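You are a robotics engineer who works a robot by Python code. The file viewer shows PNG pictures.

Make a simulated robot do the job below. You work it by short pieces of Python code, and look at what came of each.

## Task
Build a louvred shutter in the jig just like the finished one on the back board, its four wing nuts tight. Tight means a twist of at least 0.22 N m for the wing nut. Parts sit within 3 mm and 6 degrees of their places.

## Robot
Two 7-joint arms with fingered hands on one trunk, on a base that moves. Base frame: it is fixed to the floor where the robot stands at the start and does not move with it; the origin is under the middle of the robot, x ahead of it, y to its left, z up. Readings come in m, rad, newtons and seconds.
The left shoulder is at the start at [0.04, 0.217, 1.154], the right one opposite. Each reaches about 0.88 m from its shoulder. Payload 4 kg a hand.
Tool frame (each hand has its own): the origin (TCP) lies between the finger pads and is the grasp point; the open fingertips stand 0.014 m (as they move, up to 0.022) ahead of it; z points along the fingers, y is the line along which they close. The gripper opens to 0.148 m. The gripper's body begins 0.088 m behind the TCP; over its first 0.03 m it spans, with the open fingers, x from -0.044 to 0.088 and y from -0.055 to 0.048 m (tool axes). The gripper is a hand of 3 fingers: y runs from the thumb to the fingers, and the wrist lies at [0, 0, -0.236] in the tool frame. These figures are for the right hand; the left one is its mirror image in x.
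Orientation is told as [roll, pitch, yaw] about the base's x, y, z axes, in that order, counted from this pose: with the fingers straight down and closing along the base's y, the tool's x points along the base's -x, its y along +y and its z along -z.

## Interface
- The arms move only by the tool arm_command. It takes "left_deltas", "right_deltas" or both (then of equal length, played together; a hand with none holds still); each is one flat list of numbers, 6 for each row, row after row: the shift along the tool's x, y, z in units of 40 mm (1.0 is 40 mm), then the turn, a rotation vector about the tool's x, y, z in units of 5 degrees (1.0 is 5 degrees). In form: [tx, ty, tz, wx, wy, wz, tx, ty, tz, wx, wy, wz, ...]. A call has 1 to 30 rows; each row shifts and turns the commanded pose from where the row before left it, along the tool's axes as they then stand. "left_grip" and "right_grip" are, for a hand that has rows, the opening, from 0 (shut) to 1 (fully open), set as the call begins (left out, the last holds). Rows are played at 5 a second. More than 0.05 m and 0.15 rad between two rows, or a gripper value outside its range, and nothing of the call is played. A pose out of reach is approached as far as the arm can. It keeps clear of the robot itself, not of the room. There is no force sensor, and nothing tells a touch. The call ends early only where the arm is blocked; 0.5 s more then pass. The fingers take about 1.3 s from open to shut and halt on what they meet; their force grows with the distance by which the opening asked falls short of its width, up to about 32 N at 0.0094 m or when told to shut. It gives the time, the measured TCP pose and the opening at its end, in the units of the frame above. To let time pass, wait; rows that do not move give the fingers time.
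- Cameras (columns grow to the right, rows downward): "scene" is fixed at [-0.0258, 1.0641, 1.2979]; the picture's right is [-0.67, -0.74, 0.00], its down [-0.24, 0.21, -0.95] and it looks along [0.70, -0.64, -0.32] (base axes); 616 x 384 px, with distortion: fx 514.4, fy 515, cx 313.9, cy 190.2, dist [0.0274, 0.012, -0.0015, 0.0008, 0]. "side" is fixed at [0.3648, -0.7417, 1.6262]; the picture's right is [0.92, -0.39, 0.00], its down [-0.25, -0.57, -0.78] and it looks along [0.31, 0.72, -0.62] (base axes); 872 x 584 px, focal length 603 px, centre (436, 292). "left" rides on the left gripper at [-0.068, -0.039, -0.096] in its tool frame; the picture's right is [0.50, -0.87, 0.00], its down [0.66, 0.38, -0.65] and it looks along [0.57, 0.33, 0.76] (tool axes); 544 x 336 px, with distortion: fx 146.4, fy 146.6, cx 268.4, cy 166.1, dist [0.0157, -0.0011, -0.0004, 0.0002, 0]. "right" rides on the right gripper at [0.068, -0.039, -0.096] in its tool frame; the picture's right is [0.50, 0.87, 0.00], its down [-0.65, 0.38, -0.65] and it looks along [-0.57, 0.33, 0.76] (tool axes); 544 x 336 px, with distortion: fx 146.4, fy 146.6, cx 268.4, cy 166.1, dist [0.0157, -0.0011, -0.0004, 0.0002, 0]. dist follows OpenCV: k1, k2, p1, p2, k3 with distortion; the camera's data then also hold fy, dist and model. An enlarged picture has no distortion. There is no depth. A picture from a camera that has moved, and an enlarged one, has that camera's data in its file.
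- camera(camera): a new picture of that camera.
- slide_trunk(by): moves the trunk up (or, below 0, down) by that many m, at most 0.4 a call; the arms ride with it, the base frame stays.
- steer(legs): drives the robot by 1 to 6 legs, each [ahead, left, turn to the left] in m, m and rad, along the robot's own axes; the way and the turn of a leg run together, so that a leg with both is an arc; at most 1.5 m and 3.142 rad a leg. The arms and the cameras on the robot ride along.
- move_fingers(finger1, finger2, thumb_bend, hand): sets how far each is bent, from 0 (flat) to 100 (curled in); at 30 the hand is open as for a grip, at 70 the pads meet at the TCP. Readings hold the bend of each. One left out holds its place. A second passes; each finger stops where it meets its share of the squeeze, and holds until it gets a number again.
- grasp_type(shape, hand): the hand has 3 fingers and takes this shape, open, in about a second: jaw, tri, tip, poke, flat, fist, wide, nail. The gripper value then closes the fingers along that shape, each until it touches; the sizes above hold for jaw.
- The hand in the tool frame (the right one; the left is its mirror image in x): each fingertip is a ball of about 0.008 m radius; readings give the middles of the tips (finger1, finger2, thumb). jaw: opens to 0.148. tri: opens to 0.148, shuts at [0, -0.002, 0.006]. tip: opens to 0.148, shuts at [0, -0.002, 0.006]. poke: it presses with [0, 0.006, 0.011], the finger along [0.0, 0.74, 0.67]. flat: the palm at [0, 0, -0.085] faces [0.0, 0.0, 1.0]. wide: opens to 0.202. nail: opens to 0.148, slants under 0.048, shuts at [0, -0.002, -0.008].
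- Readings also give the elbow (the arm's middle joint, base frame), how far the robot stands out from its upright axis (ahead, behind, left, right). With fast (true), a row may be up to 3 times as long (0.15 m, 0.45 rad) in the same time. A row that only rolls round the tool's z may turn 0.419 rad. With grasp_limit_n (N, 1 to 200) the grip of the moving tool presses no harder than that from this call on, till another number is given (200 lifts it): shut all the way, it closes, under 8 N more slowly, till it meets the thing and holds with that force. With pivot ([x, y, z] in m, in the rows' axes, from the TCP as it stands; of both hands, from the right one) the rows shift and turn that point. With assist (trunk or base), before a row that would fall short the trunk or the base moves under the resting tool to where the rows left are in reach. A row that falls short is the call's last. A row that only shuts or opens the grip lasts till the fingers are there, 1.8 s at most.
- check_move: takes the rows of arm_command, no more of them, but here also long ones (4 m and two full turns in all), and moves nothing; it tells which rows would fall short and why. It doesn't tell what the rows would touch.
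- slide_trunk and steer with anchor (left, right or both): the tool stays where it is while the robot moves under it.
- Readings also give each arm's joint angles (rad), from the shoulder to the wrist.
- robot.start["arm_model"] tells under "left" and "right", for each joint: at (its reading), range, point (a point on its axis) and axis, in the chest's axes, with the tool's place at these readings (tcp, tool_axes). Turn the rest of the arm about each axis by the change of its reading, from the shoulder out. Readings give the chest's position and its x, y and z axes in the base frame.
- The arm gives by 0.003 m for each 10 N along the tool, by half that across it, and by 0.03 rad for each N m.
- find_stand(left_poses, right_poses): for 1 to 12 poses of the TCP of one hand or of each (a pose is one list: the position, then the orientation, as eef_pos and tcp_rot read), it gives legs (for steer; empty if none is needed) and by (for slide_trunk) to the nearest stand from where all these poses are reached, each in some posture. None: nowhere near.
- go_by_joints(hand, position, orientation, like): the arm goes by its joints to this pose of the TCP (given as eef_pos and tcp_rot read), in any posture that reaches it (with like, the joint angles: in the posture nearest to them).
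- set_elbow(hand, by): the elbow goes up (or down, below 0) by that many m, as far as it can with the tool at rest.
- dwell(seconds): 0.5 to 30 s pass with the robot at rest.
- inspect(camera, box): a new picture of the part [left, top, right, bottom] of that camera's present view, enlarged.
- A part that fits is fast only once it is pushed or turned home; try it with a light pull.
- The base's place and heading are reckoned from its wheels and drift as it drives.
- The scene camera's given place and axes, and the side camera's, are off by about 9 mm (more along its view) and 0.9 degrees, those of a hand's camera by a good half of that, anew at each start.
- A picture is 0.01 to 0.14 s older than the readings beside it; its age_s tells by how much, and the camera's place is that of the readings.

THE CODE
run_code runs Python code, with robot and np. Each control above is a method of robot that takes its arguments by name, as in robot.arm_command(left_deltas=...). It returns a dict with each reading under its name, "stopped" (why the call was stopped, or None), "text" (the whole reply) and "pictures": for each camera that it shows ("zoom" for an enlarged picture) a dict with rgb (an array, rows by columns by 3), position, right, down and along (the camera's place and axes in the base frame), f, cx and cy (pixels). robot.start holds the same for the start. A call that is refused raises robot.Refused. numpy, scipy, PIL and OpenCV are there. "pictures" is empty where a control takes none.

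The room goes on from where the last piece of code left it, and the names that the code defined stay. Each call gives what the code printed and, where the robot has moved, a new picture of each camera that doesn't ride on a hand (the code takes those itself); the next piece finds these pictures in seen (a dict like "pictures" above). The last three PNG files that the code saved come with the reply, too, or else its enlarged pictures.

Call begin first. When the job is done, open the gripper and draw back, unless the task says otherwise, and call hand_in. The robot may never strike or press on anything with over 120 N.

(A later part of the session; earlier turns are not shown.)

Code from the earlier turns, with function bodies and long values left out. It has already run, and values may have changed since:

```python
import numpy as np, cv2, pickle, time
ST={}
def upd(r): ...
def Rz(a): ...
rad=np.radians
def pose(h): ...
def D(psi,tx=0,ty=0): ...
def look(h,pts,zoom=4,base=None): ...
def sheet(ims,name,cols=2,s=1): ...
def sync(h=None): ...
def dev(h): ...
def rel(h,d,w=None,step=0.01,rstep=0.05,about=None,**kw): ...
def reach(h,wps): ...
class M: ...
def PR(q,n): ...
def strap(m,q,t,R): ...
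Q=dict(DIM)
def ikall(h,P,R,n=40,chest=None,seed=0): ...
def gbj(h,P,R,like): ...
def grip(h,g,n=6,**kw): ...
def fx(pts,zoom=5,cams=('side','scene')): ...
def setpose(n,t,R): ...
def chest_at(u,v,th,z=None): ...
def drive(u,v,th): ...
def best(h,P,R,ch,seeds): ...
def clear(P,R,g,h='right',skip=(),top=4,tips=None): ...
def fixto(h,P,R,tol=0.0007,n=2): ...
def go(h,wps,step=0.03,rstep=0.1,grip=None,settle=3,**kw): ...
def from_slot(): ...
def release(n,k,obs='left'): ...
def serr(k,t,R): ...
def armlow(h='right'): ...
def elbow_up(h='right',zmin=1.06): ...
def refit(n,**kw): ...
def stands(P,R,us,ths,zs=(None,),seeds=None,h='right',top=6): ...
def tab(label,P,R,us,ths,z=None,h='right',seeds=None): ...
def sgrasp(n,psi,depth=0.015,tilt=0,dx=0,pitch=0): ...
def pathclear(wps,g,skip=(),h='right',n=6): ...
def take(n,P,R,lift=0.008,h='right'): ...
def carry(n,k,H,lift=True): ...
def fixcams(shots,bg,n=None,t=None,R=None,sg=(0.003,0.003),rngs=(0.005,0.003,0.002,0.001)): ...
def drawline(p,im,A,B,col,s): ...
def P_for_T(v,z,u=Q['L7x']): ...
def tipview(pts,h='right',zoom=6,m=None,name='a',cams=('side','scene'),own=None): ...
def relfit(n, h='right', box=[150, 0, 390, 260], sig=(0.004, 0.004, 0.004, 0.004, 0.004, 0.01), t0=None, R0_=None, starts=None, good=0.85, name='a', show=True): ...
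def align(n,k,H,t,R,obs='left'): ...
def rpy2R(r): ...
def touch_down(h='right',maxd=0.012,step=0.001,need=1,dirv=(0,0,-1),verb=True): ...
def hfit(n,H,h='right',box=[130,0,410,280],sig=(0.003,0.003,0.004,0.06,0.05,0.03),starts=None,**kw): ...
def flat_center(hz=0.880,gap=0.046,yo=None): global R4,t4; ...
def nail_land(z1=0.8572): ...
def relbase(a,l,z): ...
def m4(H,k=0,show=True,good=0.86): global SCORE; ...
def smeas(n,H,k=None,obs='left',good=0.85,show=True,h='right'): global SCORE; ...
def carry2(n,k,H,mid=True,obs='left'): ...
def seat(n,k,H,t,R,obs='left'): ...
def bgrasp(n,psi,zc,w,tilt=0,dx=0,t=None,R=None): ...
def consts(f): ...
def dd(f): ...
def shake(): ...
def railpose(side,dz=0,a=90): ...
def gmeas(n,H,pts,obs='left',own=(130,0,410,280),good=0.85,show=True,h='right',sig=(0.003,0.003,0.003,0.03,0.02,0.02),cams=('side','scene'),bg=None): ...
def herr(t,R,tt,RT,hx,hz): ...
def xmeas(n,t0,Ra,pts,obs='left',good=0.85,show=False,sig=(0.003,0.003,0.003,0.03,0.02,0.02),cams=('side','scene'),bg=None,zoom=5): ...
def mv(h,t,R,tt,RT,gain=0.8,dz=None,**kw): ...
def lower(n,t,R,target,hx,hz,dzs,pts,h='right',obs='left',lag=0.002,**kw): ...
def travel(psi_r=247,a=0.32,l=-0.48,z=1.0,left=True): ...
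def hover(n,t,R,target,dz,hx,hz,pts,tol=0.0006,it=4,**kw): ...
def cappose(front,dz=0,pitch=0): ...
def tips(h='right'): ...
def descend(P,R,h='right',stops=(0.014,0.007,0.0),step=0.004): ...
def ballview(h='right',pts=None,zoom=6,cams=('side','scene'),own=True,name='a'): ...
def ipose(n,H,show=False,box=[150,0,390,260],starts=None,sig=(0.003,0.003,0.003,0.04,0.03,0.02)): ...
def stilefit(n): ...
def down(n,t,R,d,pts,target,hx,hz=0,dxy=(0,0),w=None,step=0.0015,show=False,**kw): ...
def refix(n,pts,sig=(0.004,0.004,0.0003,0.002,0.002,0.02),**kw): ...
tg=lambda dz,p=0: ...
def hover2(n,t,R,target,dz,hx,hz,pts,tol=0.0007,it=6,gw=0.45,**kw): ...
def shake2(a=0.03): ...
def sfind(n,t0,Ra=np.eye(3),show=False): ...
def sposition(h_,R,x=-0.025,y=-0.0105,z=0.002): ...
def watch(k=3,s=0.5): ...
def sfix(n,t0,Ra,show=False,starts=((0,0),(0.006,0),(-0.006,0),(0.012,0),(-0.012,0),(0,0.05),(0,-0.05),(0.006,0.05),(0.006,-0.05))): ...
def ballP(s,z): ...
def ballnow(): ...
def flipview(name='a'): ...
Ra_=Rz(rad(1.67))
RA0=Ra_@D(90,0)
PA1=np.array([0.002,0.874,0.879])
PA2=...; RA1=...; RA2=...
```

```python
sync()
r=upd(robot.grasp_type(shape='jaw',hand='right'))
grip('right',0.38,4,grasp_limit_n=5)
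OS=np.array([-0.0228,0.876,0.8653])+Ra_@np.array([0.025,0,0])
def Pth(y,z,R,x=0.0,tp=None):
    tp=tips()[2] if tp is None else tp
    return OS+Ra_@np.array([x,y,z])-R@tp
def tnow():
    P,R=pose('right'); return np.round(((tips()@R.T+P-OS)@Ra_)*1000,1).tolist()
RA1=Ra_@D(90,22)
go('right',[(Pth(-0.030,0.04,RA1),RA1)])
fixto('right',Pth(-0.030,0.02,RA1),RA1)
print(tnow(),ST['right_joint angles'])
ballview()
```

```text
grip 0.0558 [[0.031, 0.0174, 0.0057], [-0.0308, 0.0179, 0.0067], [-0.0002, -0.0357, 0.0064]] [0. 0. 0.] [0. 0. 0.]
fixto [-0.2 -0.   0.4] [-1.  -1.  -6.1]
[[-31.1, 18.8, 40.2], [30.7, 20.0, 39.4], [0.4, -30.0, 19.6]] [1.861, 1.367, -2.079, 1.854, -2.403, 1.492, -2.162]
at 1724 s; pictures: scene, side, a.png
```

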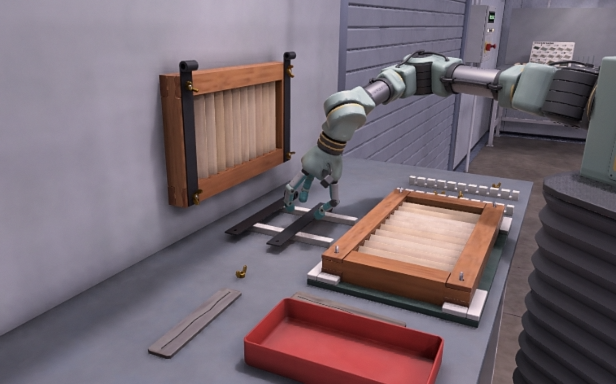

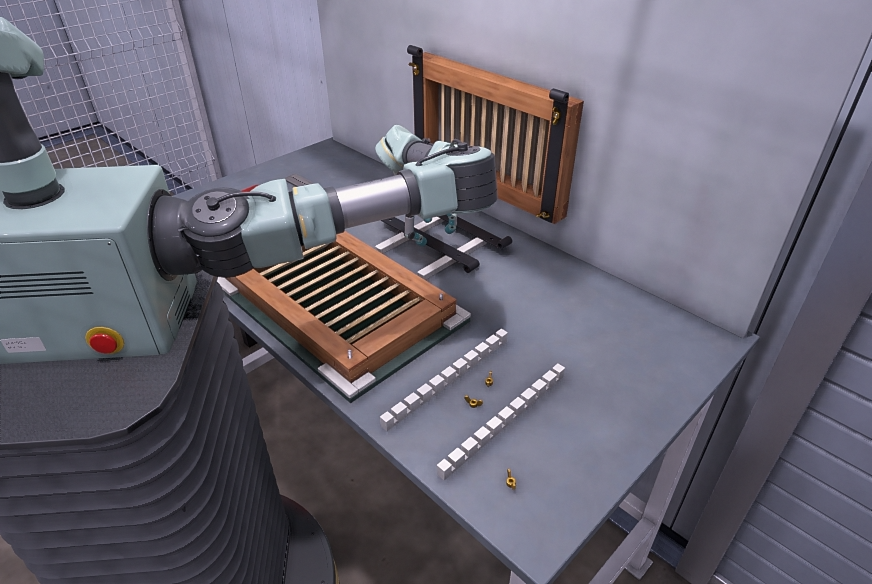

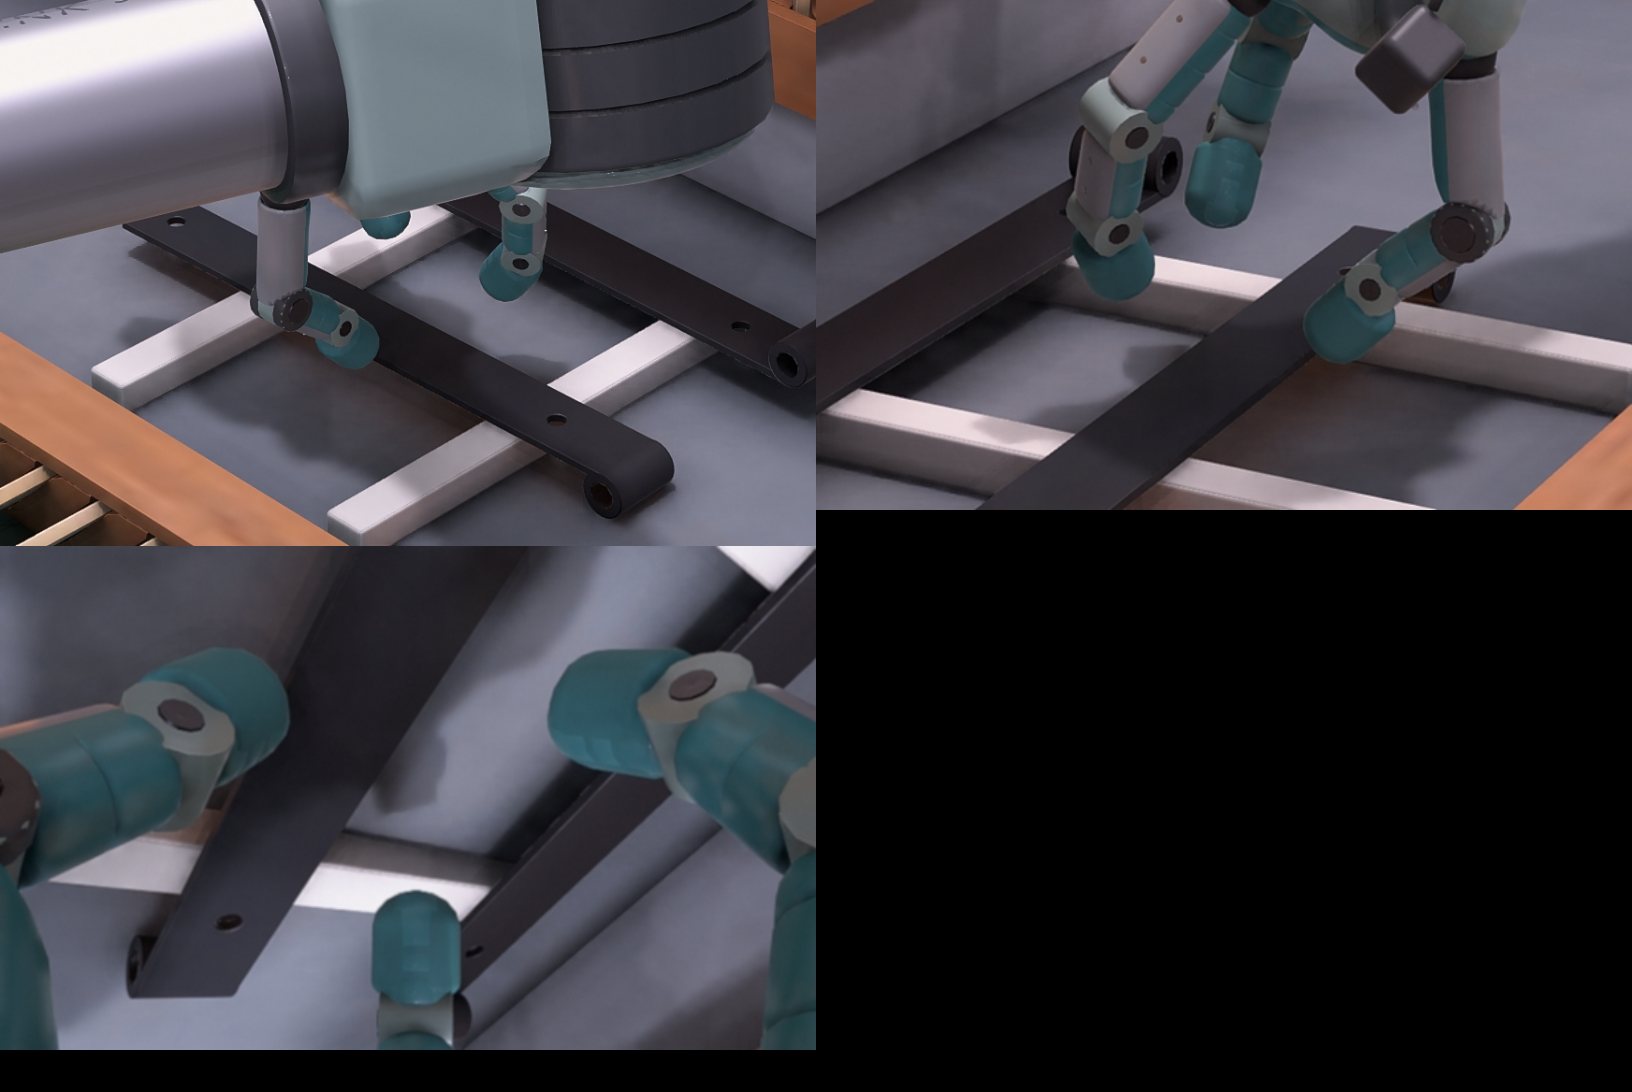

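```python
f0=tips().copy()
fixto('right',Pth(-0.031,0.0,RA1),RA1)
print(tnow(),np.abs(tips()-f0).max())
for i in range(8):
    rel('right',[0,0,-0.0012],step=0.002,settle=2)
    ch=np.abs(tips()-f0).max(1); print(tnow()[2],ch,dev('right')[0])
    if ch.max()>1e-6: break
ballview()
```

```text
fixto [ 0.5  1.1 -2.4] [-0.1  2.   2.9]
[[-31.6, 17.0, 22.9], [30.2, 17.6, 22.3], [-0.5, -32.1, 2.4]] 0.0
[-0.4, -32.7, 0.7] [0. 0. 0.] [-0.2 -0.8  0.8]
[-0.9, -32.2, -0.2] [0. 0. 0.] [-0.8 -0.4  1.1]
[-2.1, -31.3, -1.8] [0. 0. 0.] [-2.   0.6  0.7]
[-1.5, -31.0, -2.3] [0. 0. 0.] [-1.4  0.8  1.4]
[-0.2, -31.9, -6.2] [0. 0. 0.] [-0.1  0.  -1.3]
[-1.4, -33.0, -4.1] [0. 0. 0.] [-1.2 -1.2  2. ]
[-1.5, -33.2, -4.5] [0. 0. 0.] [-1.4 -1.3  2.8]
[-0.4, -33.5, -7.4] [0. 0. 0.] [-0.2 -1.6  1.1]
at 1732 s; pictures: scene, side, a.png
```

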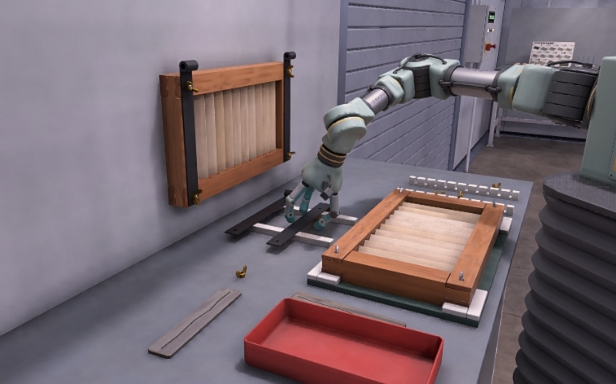

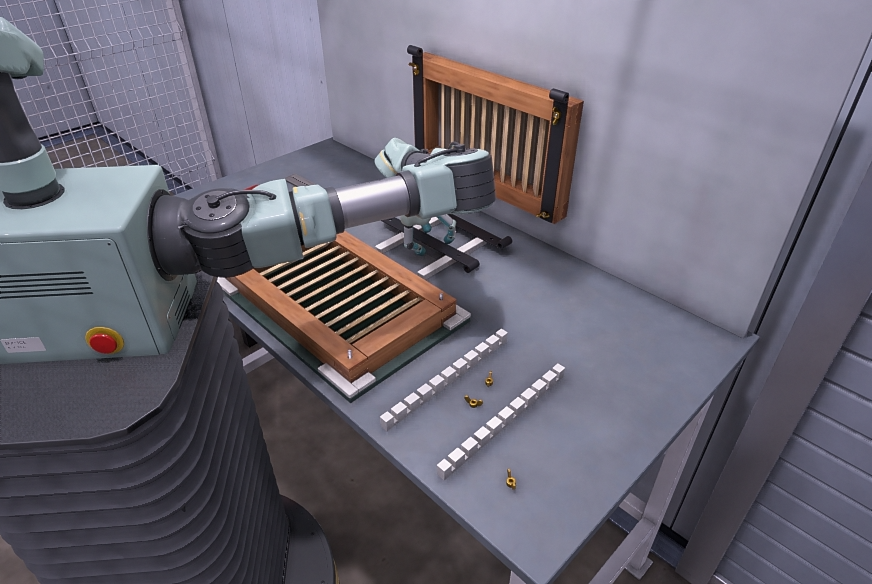

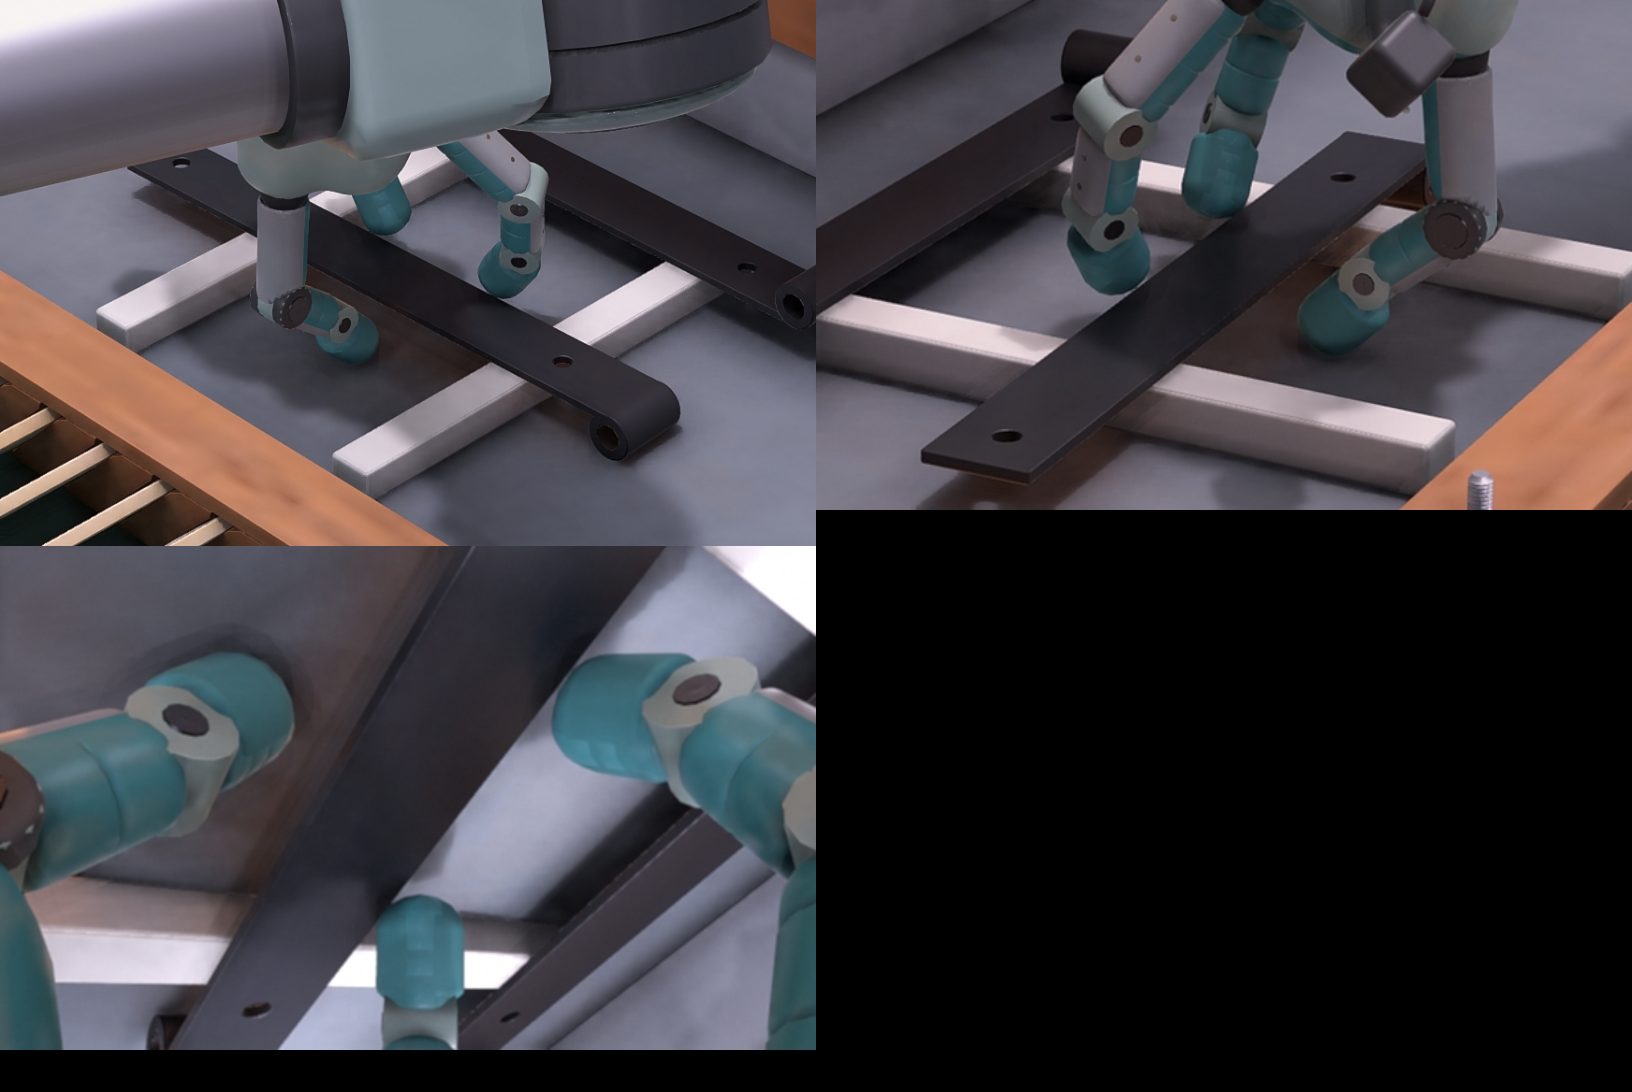

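```python
ey=Ra_@np.array([0,1.0,0])
for i in range(5):
    rel('right',ey*0.0022,step=0.002,settle=2)
    ch=np.abs(tips()-f0).max(1); print(tnow()[2],ch,dev('right')[0])
    if ch.max()>1e-6: break
print(ST['right_joint angles'])
ballview()
```

```text
[-0.2, -31.7, -6.9] [0. 0. 0.] [ 0.  -2.   1.6]
[-1.4, -26.9, -5.3] [0. 0. 0.] [-1.4  0.6  3.1]
[0.8, -26.1, -6.3] [0. 0. 0.] [ 1.  -0.8  2.2]
[-0.9, -23.8, -7.3] [0. 0. 0.] [-0.8 -0.7  1.2]
[0.3, -21.5, -6.5] [0. 0. 0.] [ 0.4 -0.5  2. ]
[1.78, 1.337, -2.077, 1.796, -2.389, 1.4, -2.114]
at 1736 s; pictures: scene, side, a.png
```

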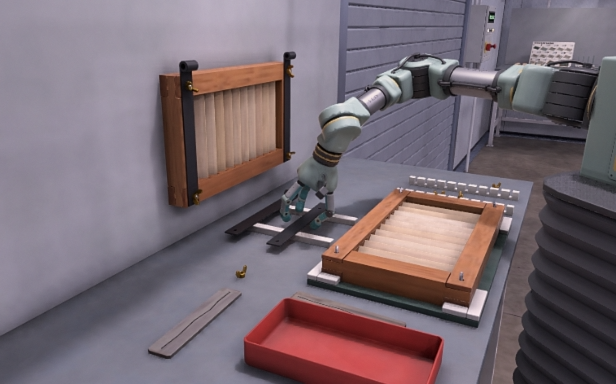

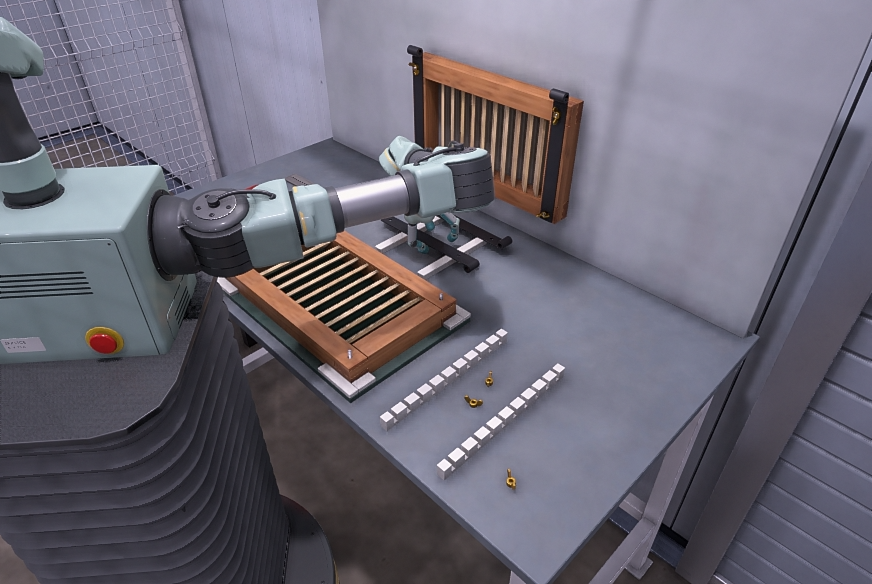

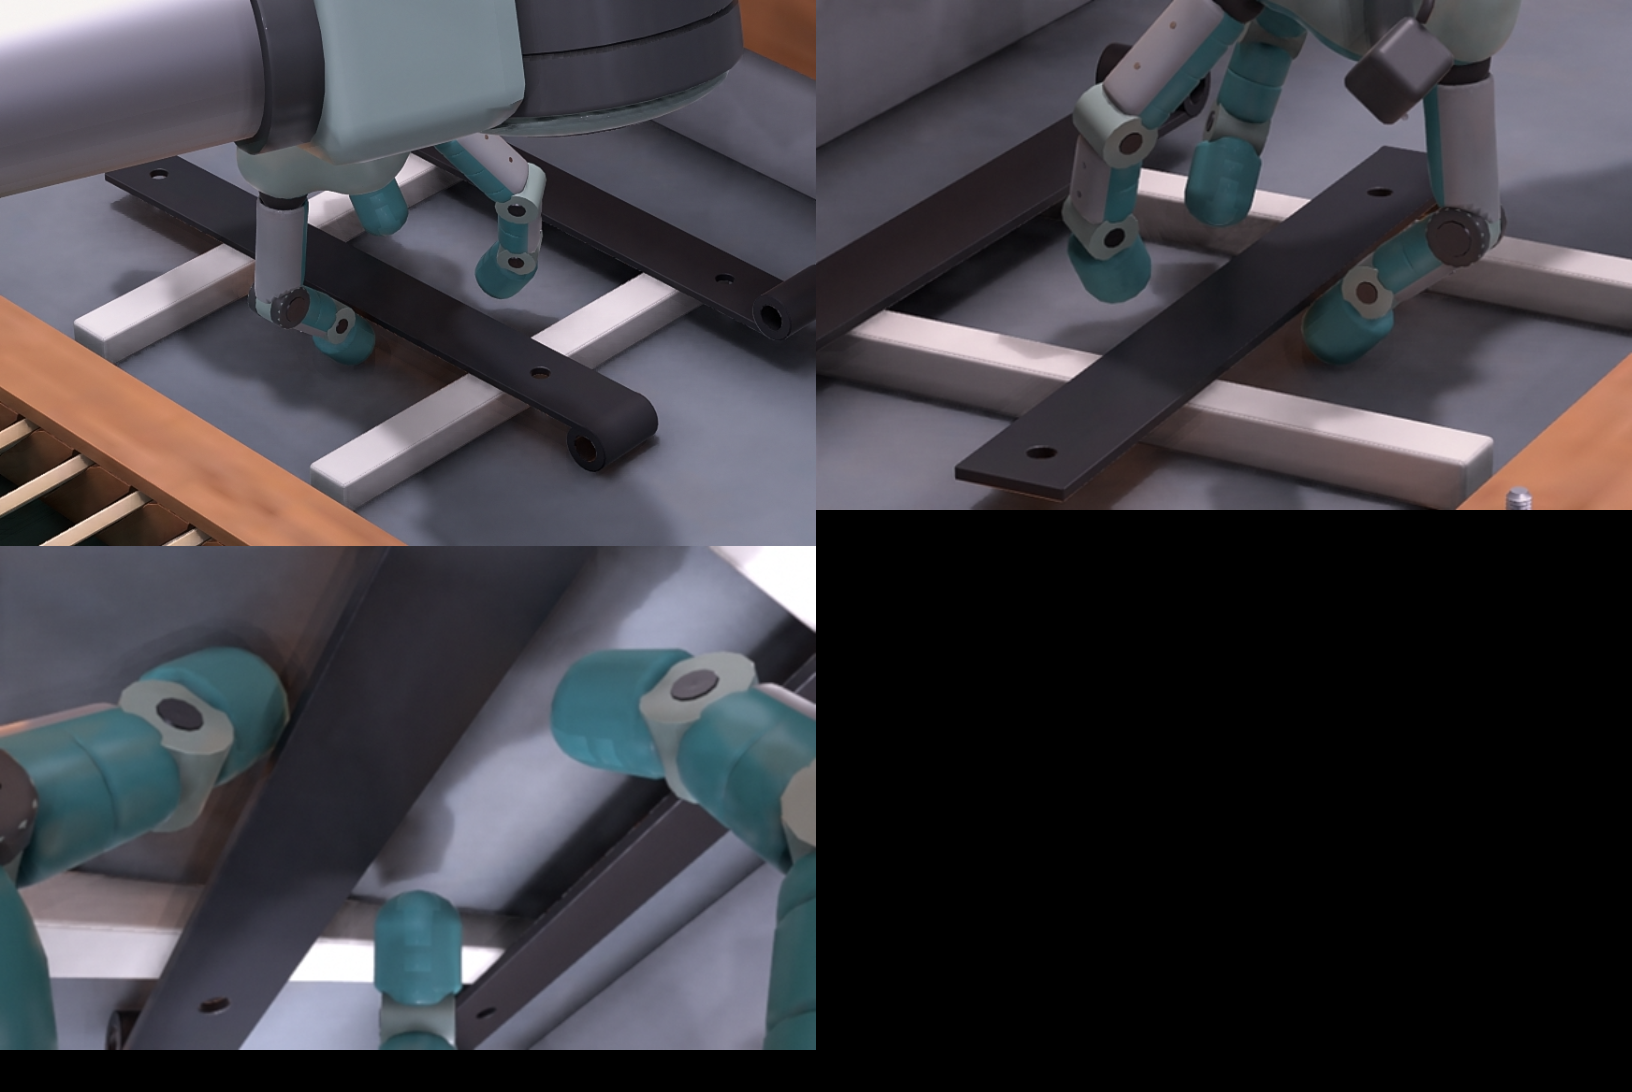

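```python
def sview(name='a.png'):
    c=OS+np.array([0,0.0,0.008])
    ims=[]
    for s in fx(pts=[c],zoom=7,cams=('side','scene')):
        p=s; ims.append(cv2.resize(p['rgb'],(816,int(816*p['rgb'].shape[0]/p['rgb'].shape[1]))))
    P,R=pose('right')
    p=look('right',P+R@np.array([0,0,0.006]),zoom=3); ims.append(cv2.resize(p['rgb'],(816,504)))
    ims=[np.clip(255*(im/255.)**0.7,0,255).astype(np.uint8) for im in ims]
    sheet(ims,name,cols=2)
for d_ in [np.array([0,0,-0.0012]),ey*0.002,ey*0.002]:
    rel('right',d_,step=0.002,settle=2)
    ch=np.abs(tips()-f0).max(1); print(tnow()[2],ch,dev('right')[0])
sview()
```

```text
[-0.6, -24.5, -5.7] [0.     0.     0.0015] [-0.1 -2.2  2.7]
[-1.4, -20.0, -5.4] [0.     0.     0.0014] [-0.4 -0.7  2.8]
[-1.7, -19.0, -6.6] [0.     0.     0.0016] [-1.5 -0.3  2.9]
Traceback (most recent call last):
  File "code282", line 14, in <module>
    sview()
    ~~~~~^^
  File "code282", line 6, in sview
    p=s; ims.append(cv2.resize(p['rgb'],(816,int(816*p['rgb'].shape[0]/p['rgb'].shape[1]))))
                               ~^^^^^^^
TypeError: list indices must be integers or slices, not str
at 1739 s; pictures: scene, side, 4499_zoom.png, 4500_zoom.png
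```

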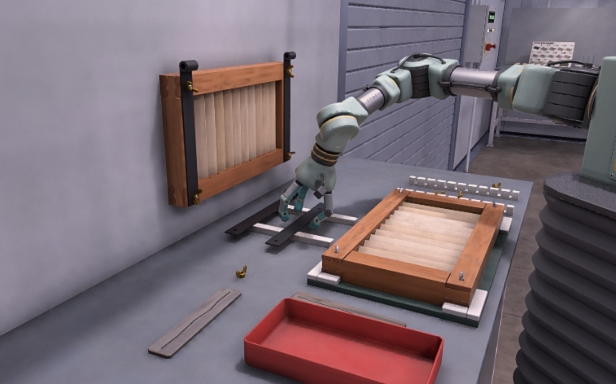

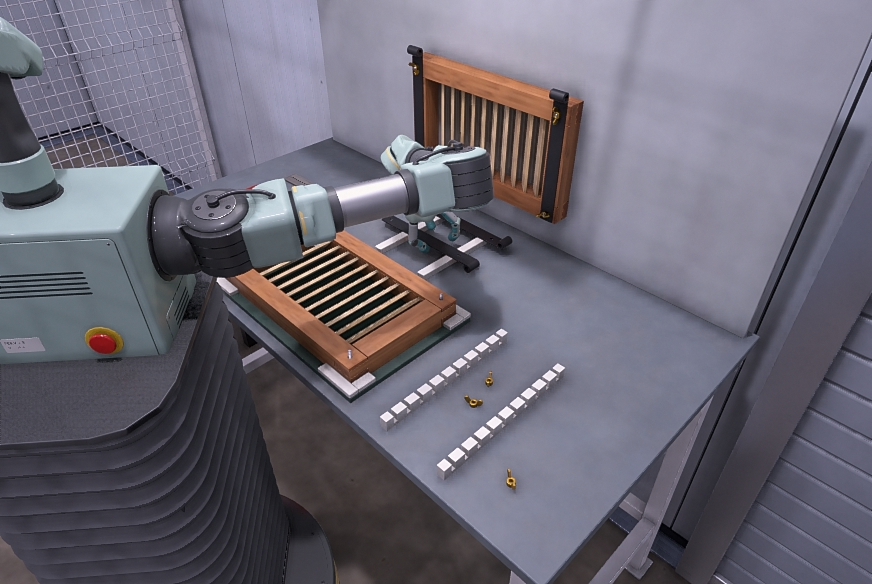

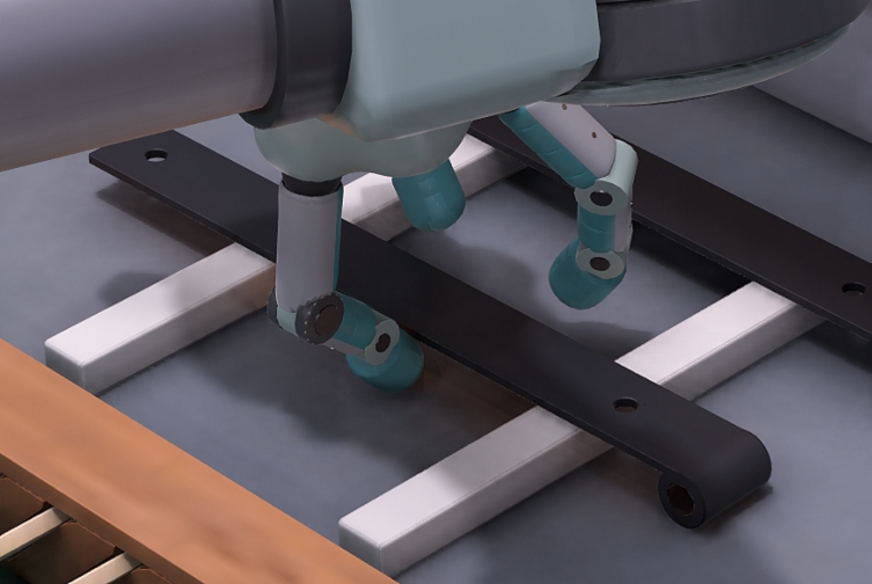

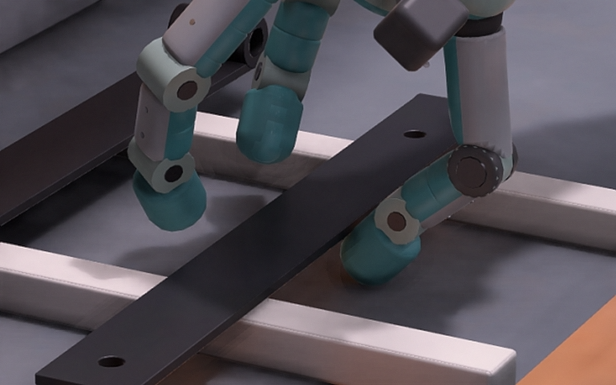

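```python
def sview(name='a.png',c=None):
    c=OS+np.array([0,0.0,0.008]) if c is None else c
    ims=[]
    for s in fx(pts=[c],zoom=6,cams=('side','scene')):
        p=s[0]; ims.append(cv2.resize(p['rgb'],(816,int(816*p['rgb'].shape[0]/p['rgb'].shape[1]))))
    P,R=pose('right')
    p=look('right',P+R@np.array([0,0,0.006]),zoom=3); ims.append(cv2.resize(p['rgb'],(816,504)))
    ims=[np.clip(255*(im/255.)**0.7,0,255).astype(np.uint8) for im in ims]
    sheet(ims,name,cols=2)
rel('right',ey*0.004+np.array([0,0,0.011]),step=0.002,settle=2)
print(tnow(),tips()[2],dev('right')[0])
sview()
```

```text
[[-32.0, 35.7, 23.7], [29.8, 36.4, 23.1], [-1.0, -14.3, 3.3]] [-0.0001 -0.0366  0.0062] [-0.8 -0.5  2. ]
Traceback (most recent call last):
  File "code283", line 13, in <module>
    sview()
    ~~~~~^^
  File "code283", line 8, in sview
    p=look('right',P+R@np.array([0,0,0.006]),zoom=3); ims.append(cv2.resize(p['rgb'],(816,504)))
                                                                            ~^^^^^^^
TypeError: list indices must be integers or slices, not str
at 1741 s; pictures: scene, side, 4503_zoom.png, 4504_zoom.png, 4506_zoom.png
```

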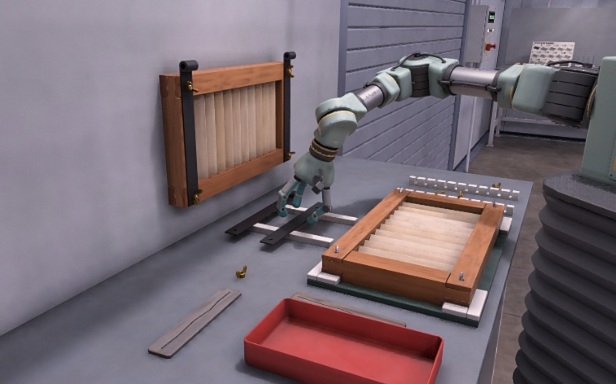

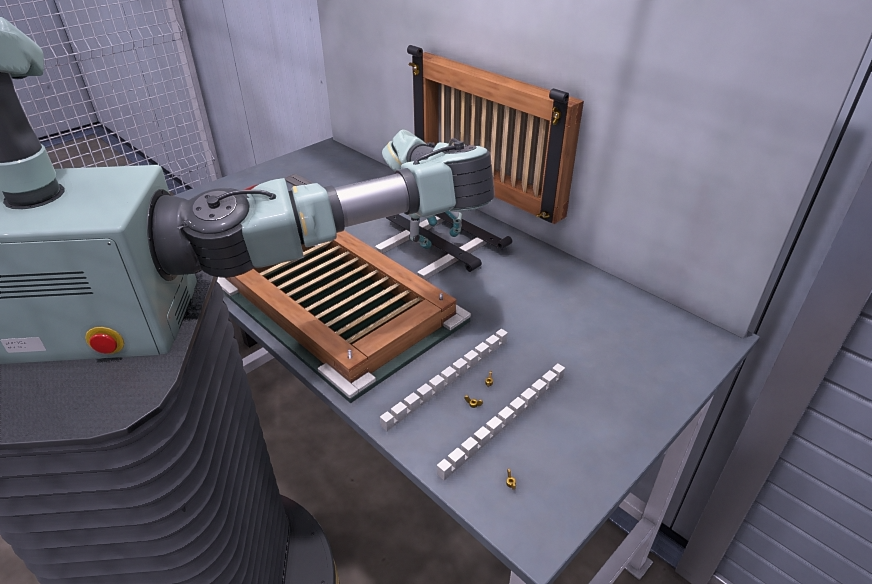

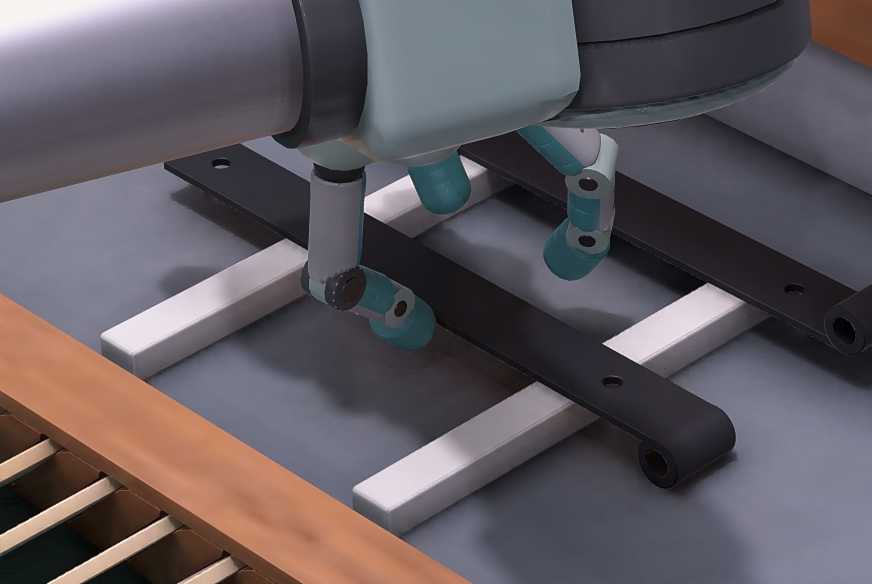

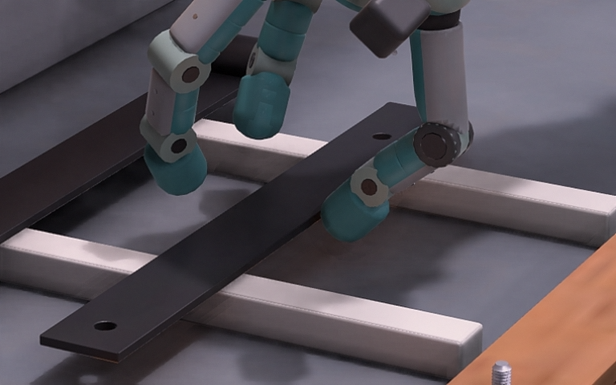

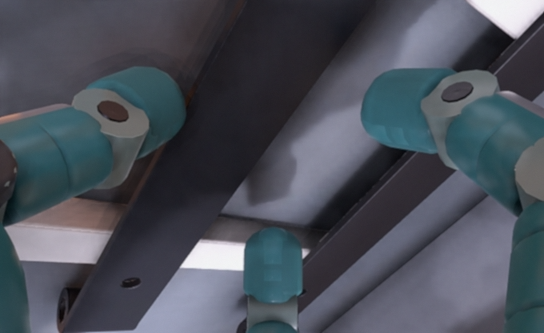

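```python
def sview(name='a.png',c=None):
    c=OS+np.array([0,0.0,0.008]) if c is None else c
    ims=[]
    for s in fx(pts=[c],zoom=6,cams=('side','scene')):
        p=s[0]; ims.append(cv2.resize(p['rgb'],(816,int(816*p['rgb'].shape[0]/p['rgb'].shape[1]))))
    P,R=pose('right')
    p=look('right',P+R@np.array([0,0,0.006]),zoom=3)[0]; ims.append(cv2.resize(p['rgb'],(816,504)))
    ims=[np.clip(255*(im/255.)**0.7,0,255).astype(np.uint8) for im in ims]
    sheet(ims,name,cols=2)
rel('right',-ey*0.004+np.array([0,0,0.0]),step=0.004)
rel('right',np.array([0,0,0.03]))
tS,RS=sfix('P1',np.array([-0.0228,0.886,0.8653]),Ra_,show=True)
```

```text
refined 0.855
P1 [-0.0198  0.8876  0.8649] [-0.15 -0.96 -1.73] 0.86
at 1743 s; pictures: scene, side, a.png
```

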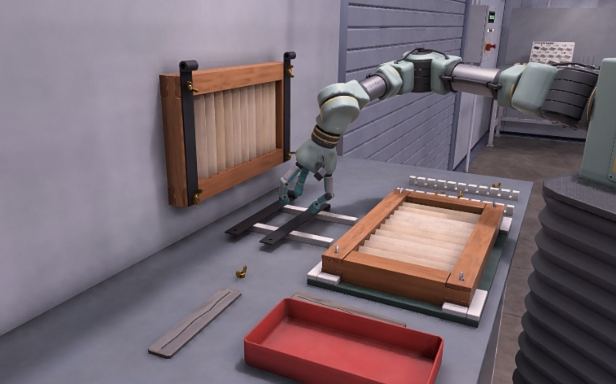

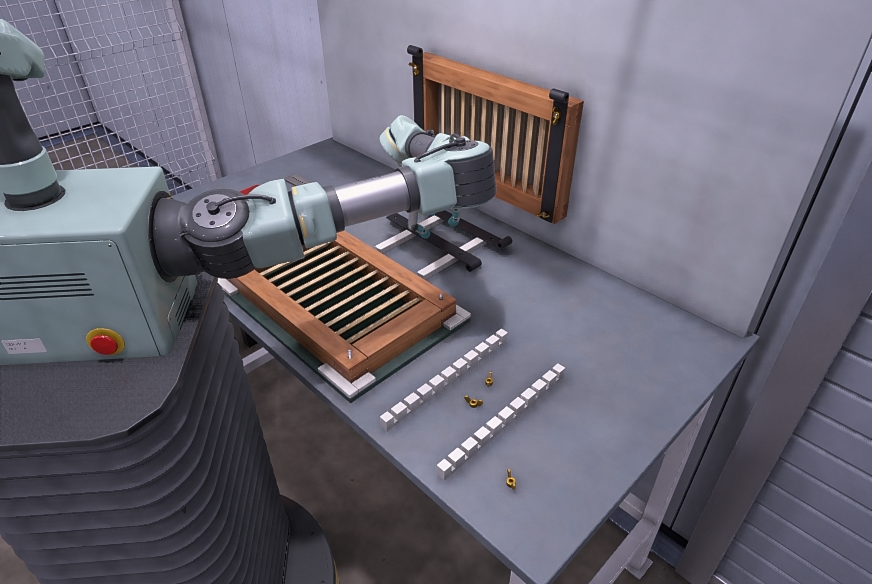

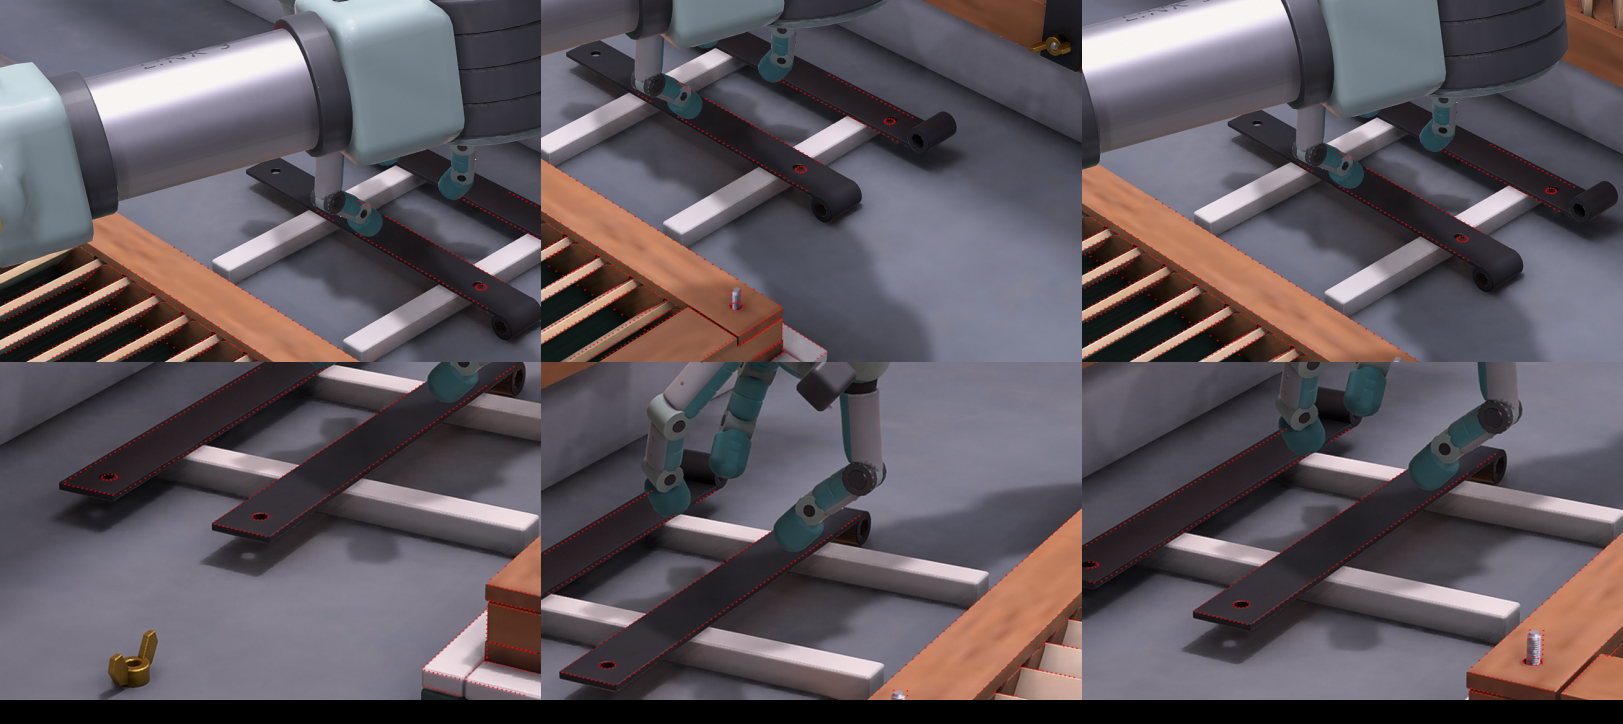

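```python
Ra_=Rz(rad(-1.7)); ey=Ra_@np.array([0,1.0,0]); ez=np.array([0,0,1.0])
OS=np.array([-0.0198,0.8876,0.8653])+Ra_@np.array([0.025,0,0])
setpose('P1',np.array([-0.0198,0.8876,0.8653]),Ra_)
grip('right',0.45,3)
RA1=Ra_@D(90,11.5)
go('right',[(Pth(-0.032,0.02,RA1),RA1)])
fixto('right',Pth(-0.032,0.012,RA1),RA1)
print(tnow(),ST['right_joint angles'])
f0=tips().copy()
fixto('right',Pth(-0.032,-0.002,RA1),RA1)
print(tnow(),np.abs(tips()-f0).max(1))
grip('right',0.38,3)
print(tnow())
sview()
```

```text
grip 0.0668 [[0.0364, 0.0195, 0.0058], [-0.0367, 0.021, 0.0063], [0.0, -0.0409, 0.0056]] [0.9 0.2 1.6] [ 4.2 -2.9 -2.3]
fixto [-0.5 -1.3  0.2] [0.8 2.  3. ]
[[-35.9, 28.6, 23.5], [37.2, 30.0, 23.5], [0.4, -30.7, 11.8]] [1.859, 1.286, -2.105, 1.59, -2.115, 1.47, -2.337]
fixto [-0.8 -0.8 -0.1] [-8.3  0.2 -5. ]
[[-35.7, 27.9, 10.1], [37.4, 29.8, 9.9], [1.0, -31.0, -2.2]] [0. 0. 0.]
grip 0.0571 [[0.0312, 0.0181, 0.0055], [-0.0318, 0.0179, 0.0059], [0.0, -0.036, 0.0064]] [0.1 0.  2.6] [10.3 -5.3  1.7]
[[-30.6, 26.5, 10.1], [32.4, 26.7, 9.7], [0.9, -26.0, -2.0]]
at 1750 s; pictures: scene, side, a.png.png
```

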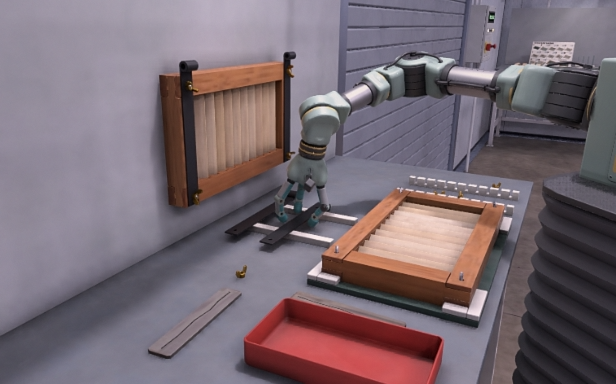

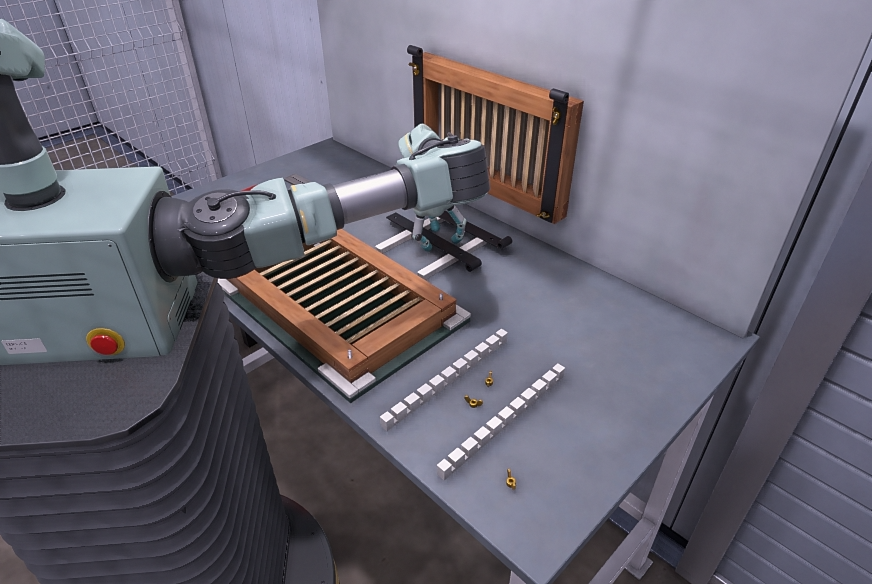

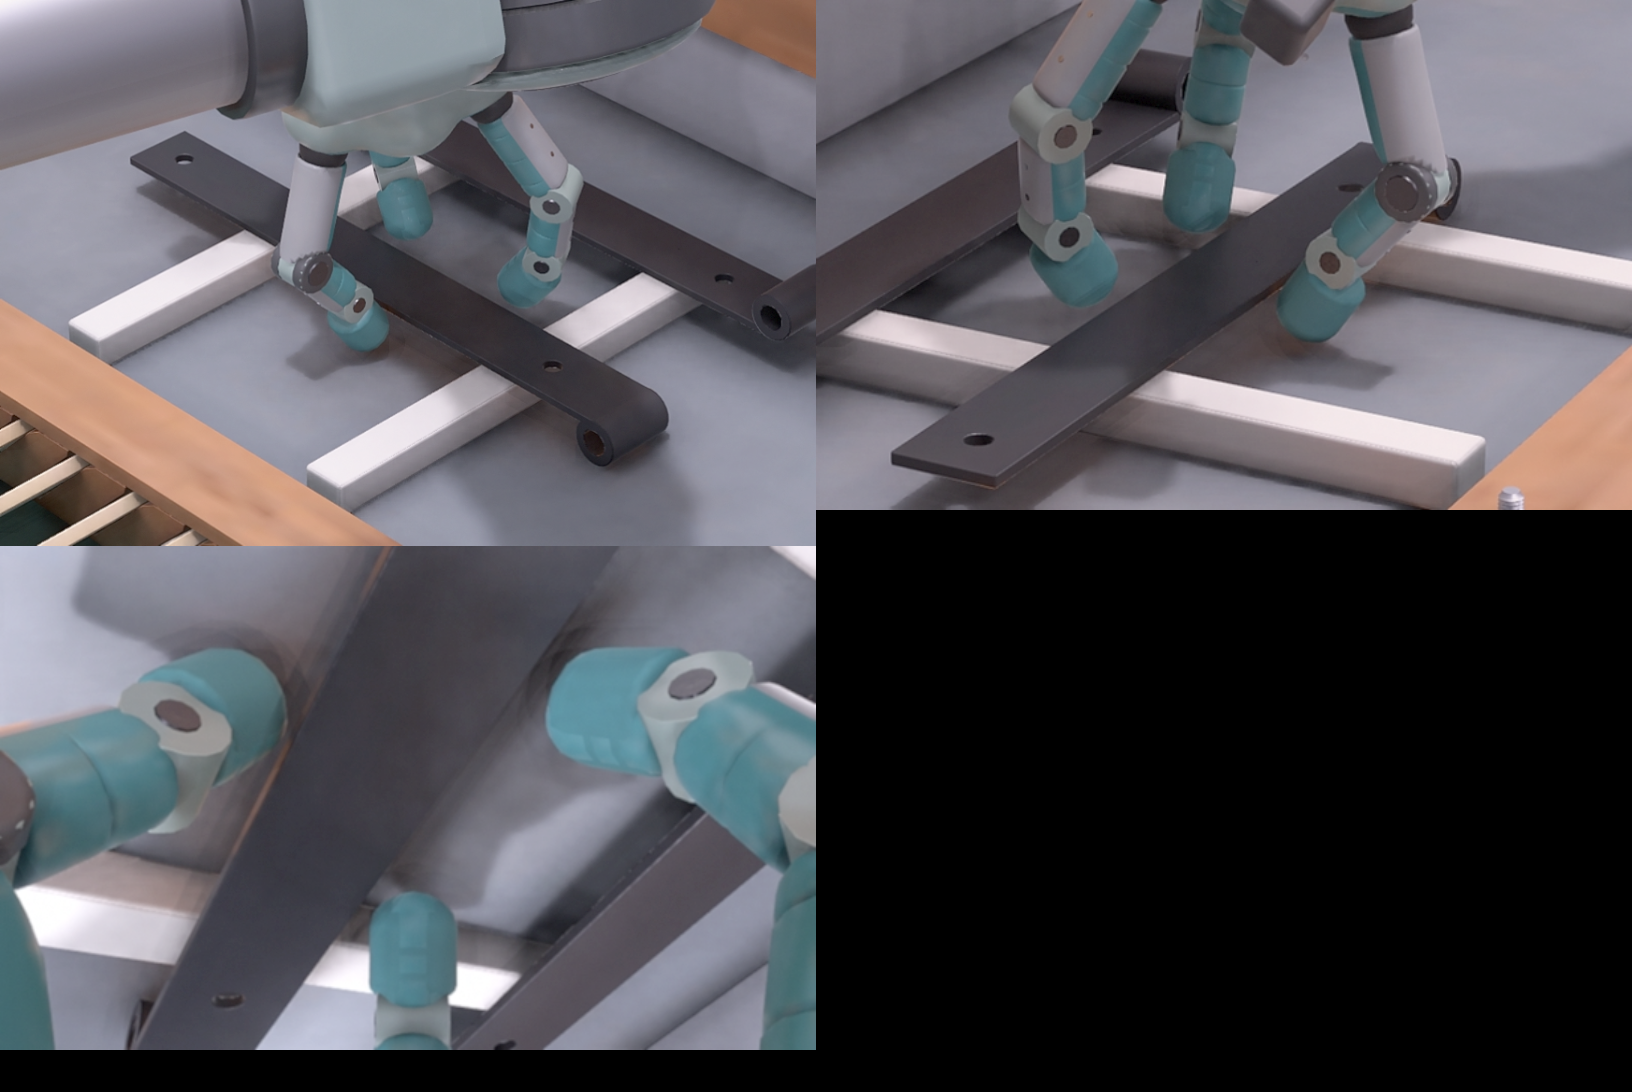

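```python
f0=tips().copy()
P,R=pose('right')
rel('right',[0,0,-0.003],w=-Ra_[:,0]*rad(1.3),about=P+R@tips()[2],step=0.002,settle=2)
print(tnow(),np.abs(tips()-f0).max(1),dev('right'))
for i in range(5):
    if np.abs(tips()-f0).max()>1e-6: break
    rel('right',[0,0,-0.0012],step=0.002,settle=2)
    print(tnow(),np.abs(tips()-f0).max(1),dev('right')[0])
```

```text
[[-30.5, 26.6, 6.2], [32.5, 26.9, 5.5], [1.0, -26.2, -4.8]] [0. 0. 0.] (array([ 0.2, -0. ,  2.8]), array([10.1, -1.3,  3.8]))
[[-31.0, 26.8, 4.9], [32.0, 27.1, 4.2], [0.5, -26.0, -6.1]] [0. 0. 0.] [-0.3  0.2  2.7]
[[-31.2, 26.4, 4.6], [31.8, 26.7, 3.9], [0.4, -26.4, -6.4]] [0. 0. 0.] [-0.4 -0.2  3.6]
[[-30.9, 25.0, 2.6], [32.1, 25.3, 2.1], [0.2, -27.0, -7.5]] [0.     0.     0.0009] [-0.2 -1.6  3.1]
at 1753 s; pictures: scene, side
```

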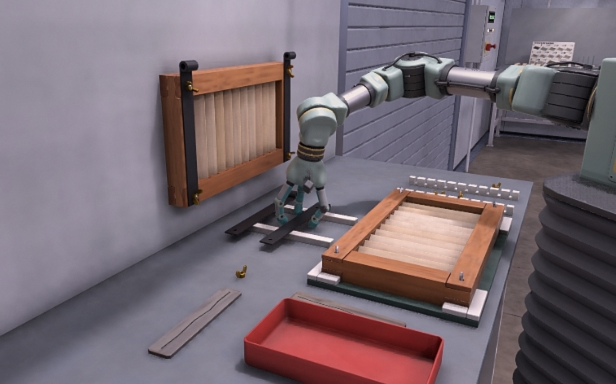

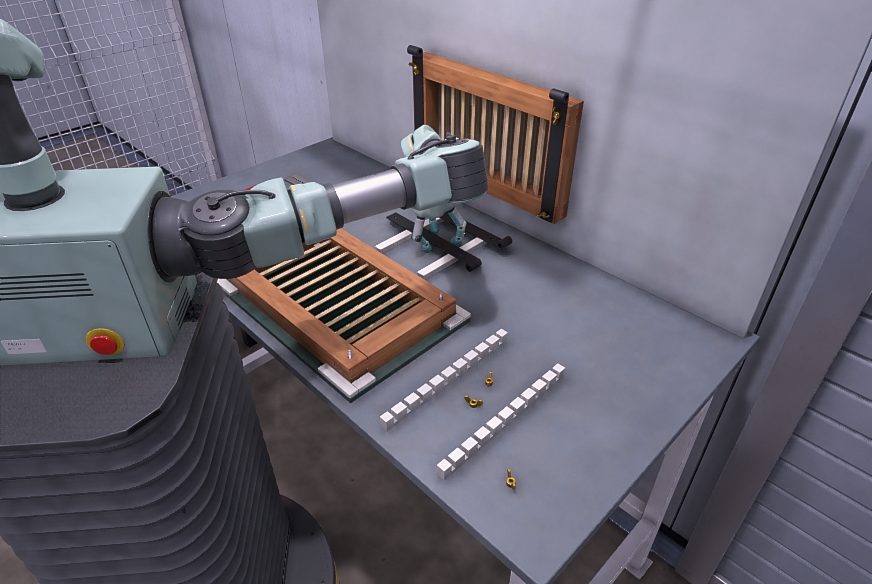

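```python
grip('right',0.26,6,grasp_limit_n=15)
print(tnow(),ST['right_bend'])
sview('a')
```

```text
grip 0.0409 [[0.0239, 0.014, 0.0058], [-0.0234, 0.014, 0.0053], [0.0001, -0.0302, 0.0058]] [-0.5  0.1  2.8] [ 5.  -3.2  1.9]
[[-23.9, 22.9, 1.4], [23.4, 23.0, 1.8], [0.1, -20.5, -6.6]] [59.0, 60.0, 58.0]
at 1756 s; pictures: scene, side, a.png
```

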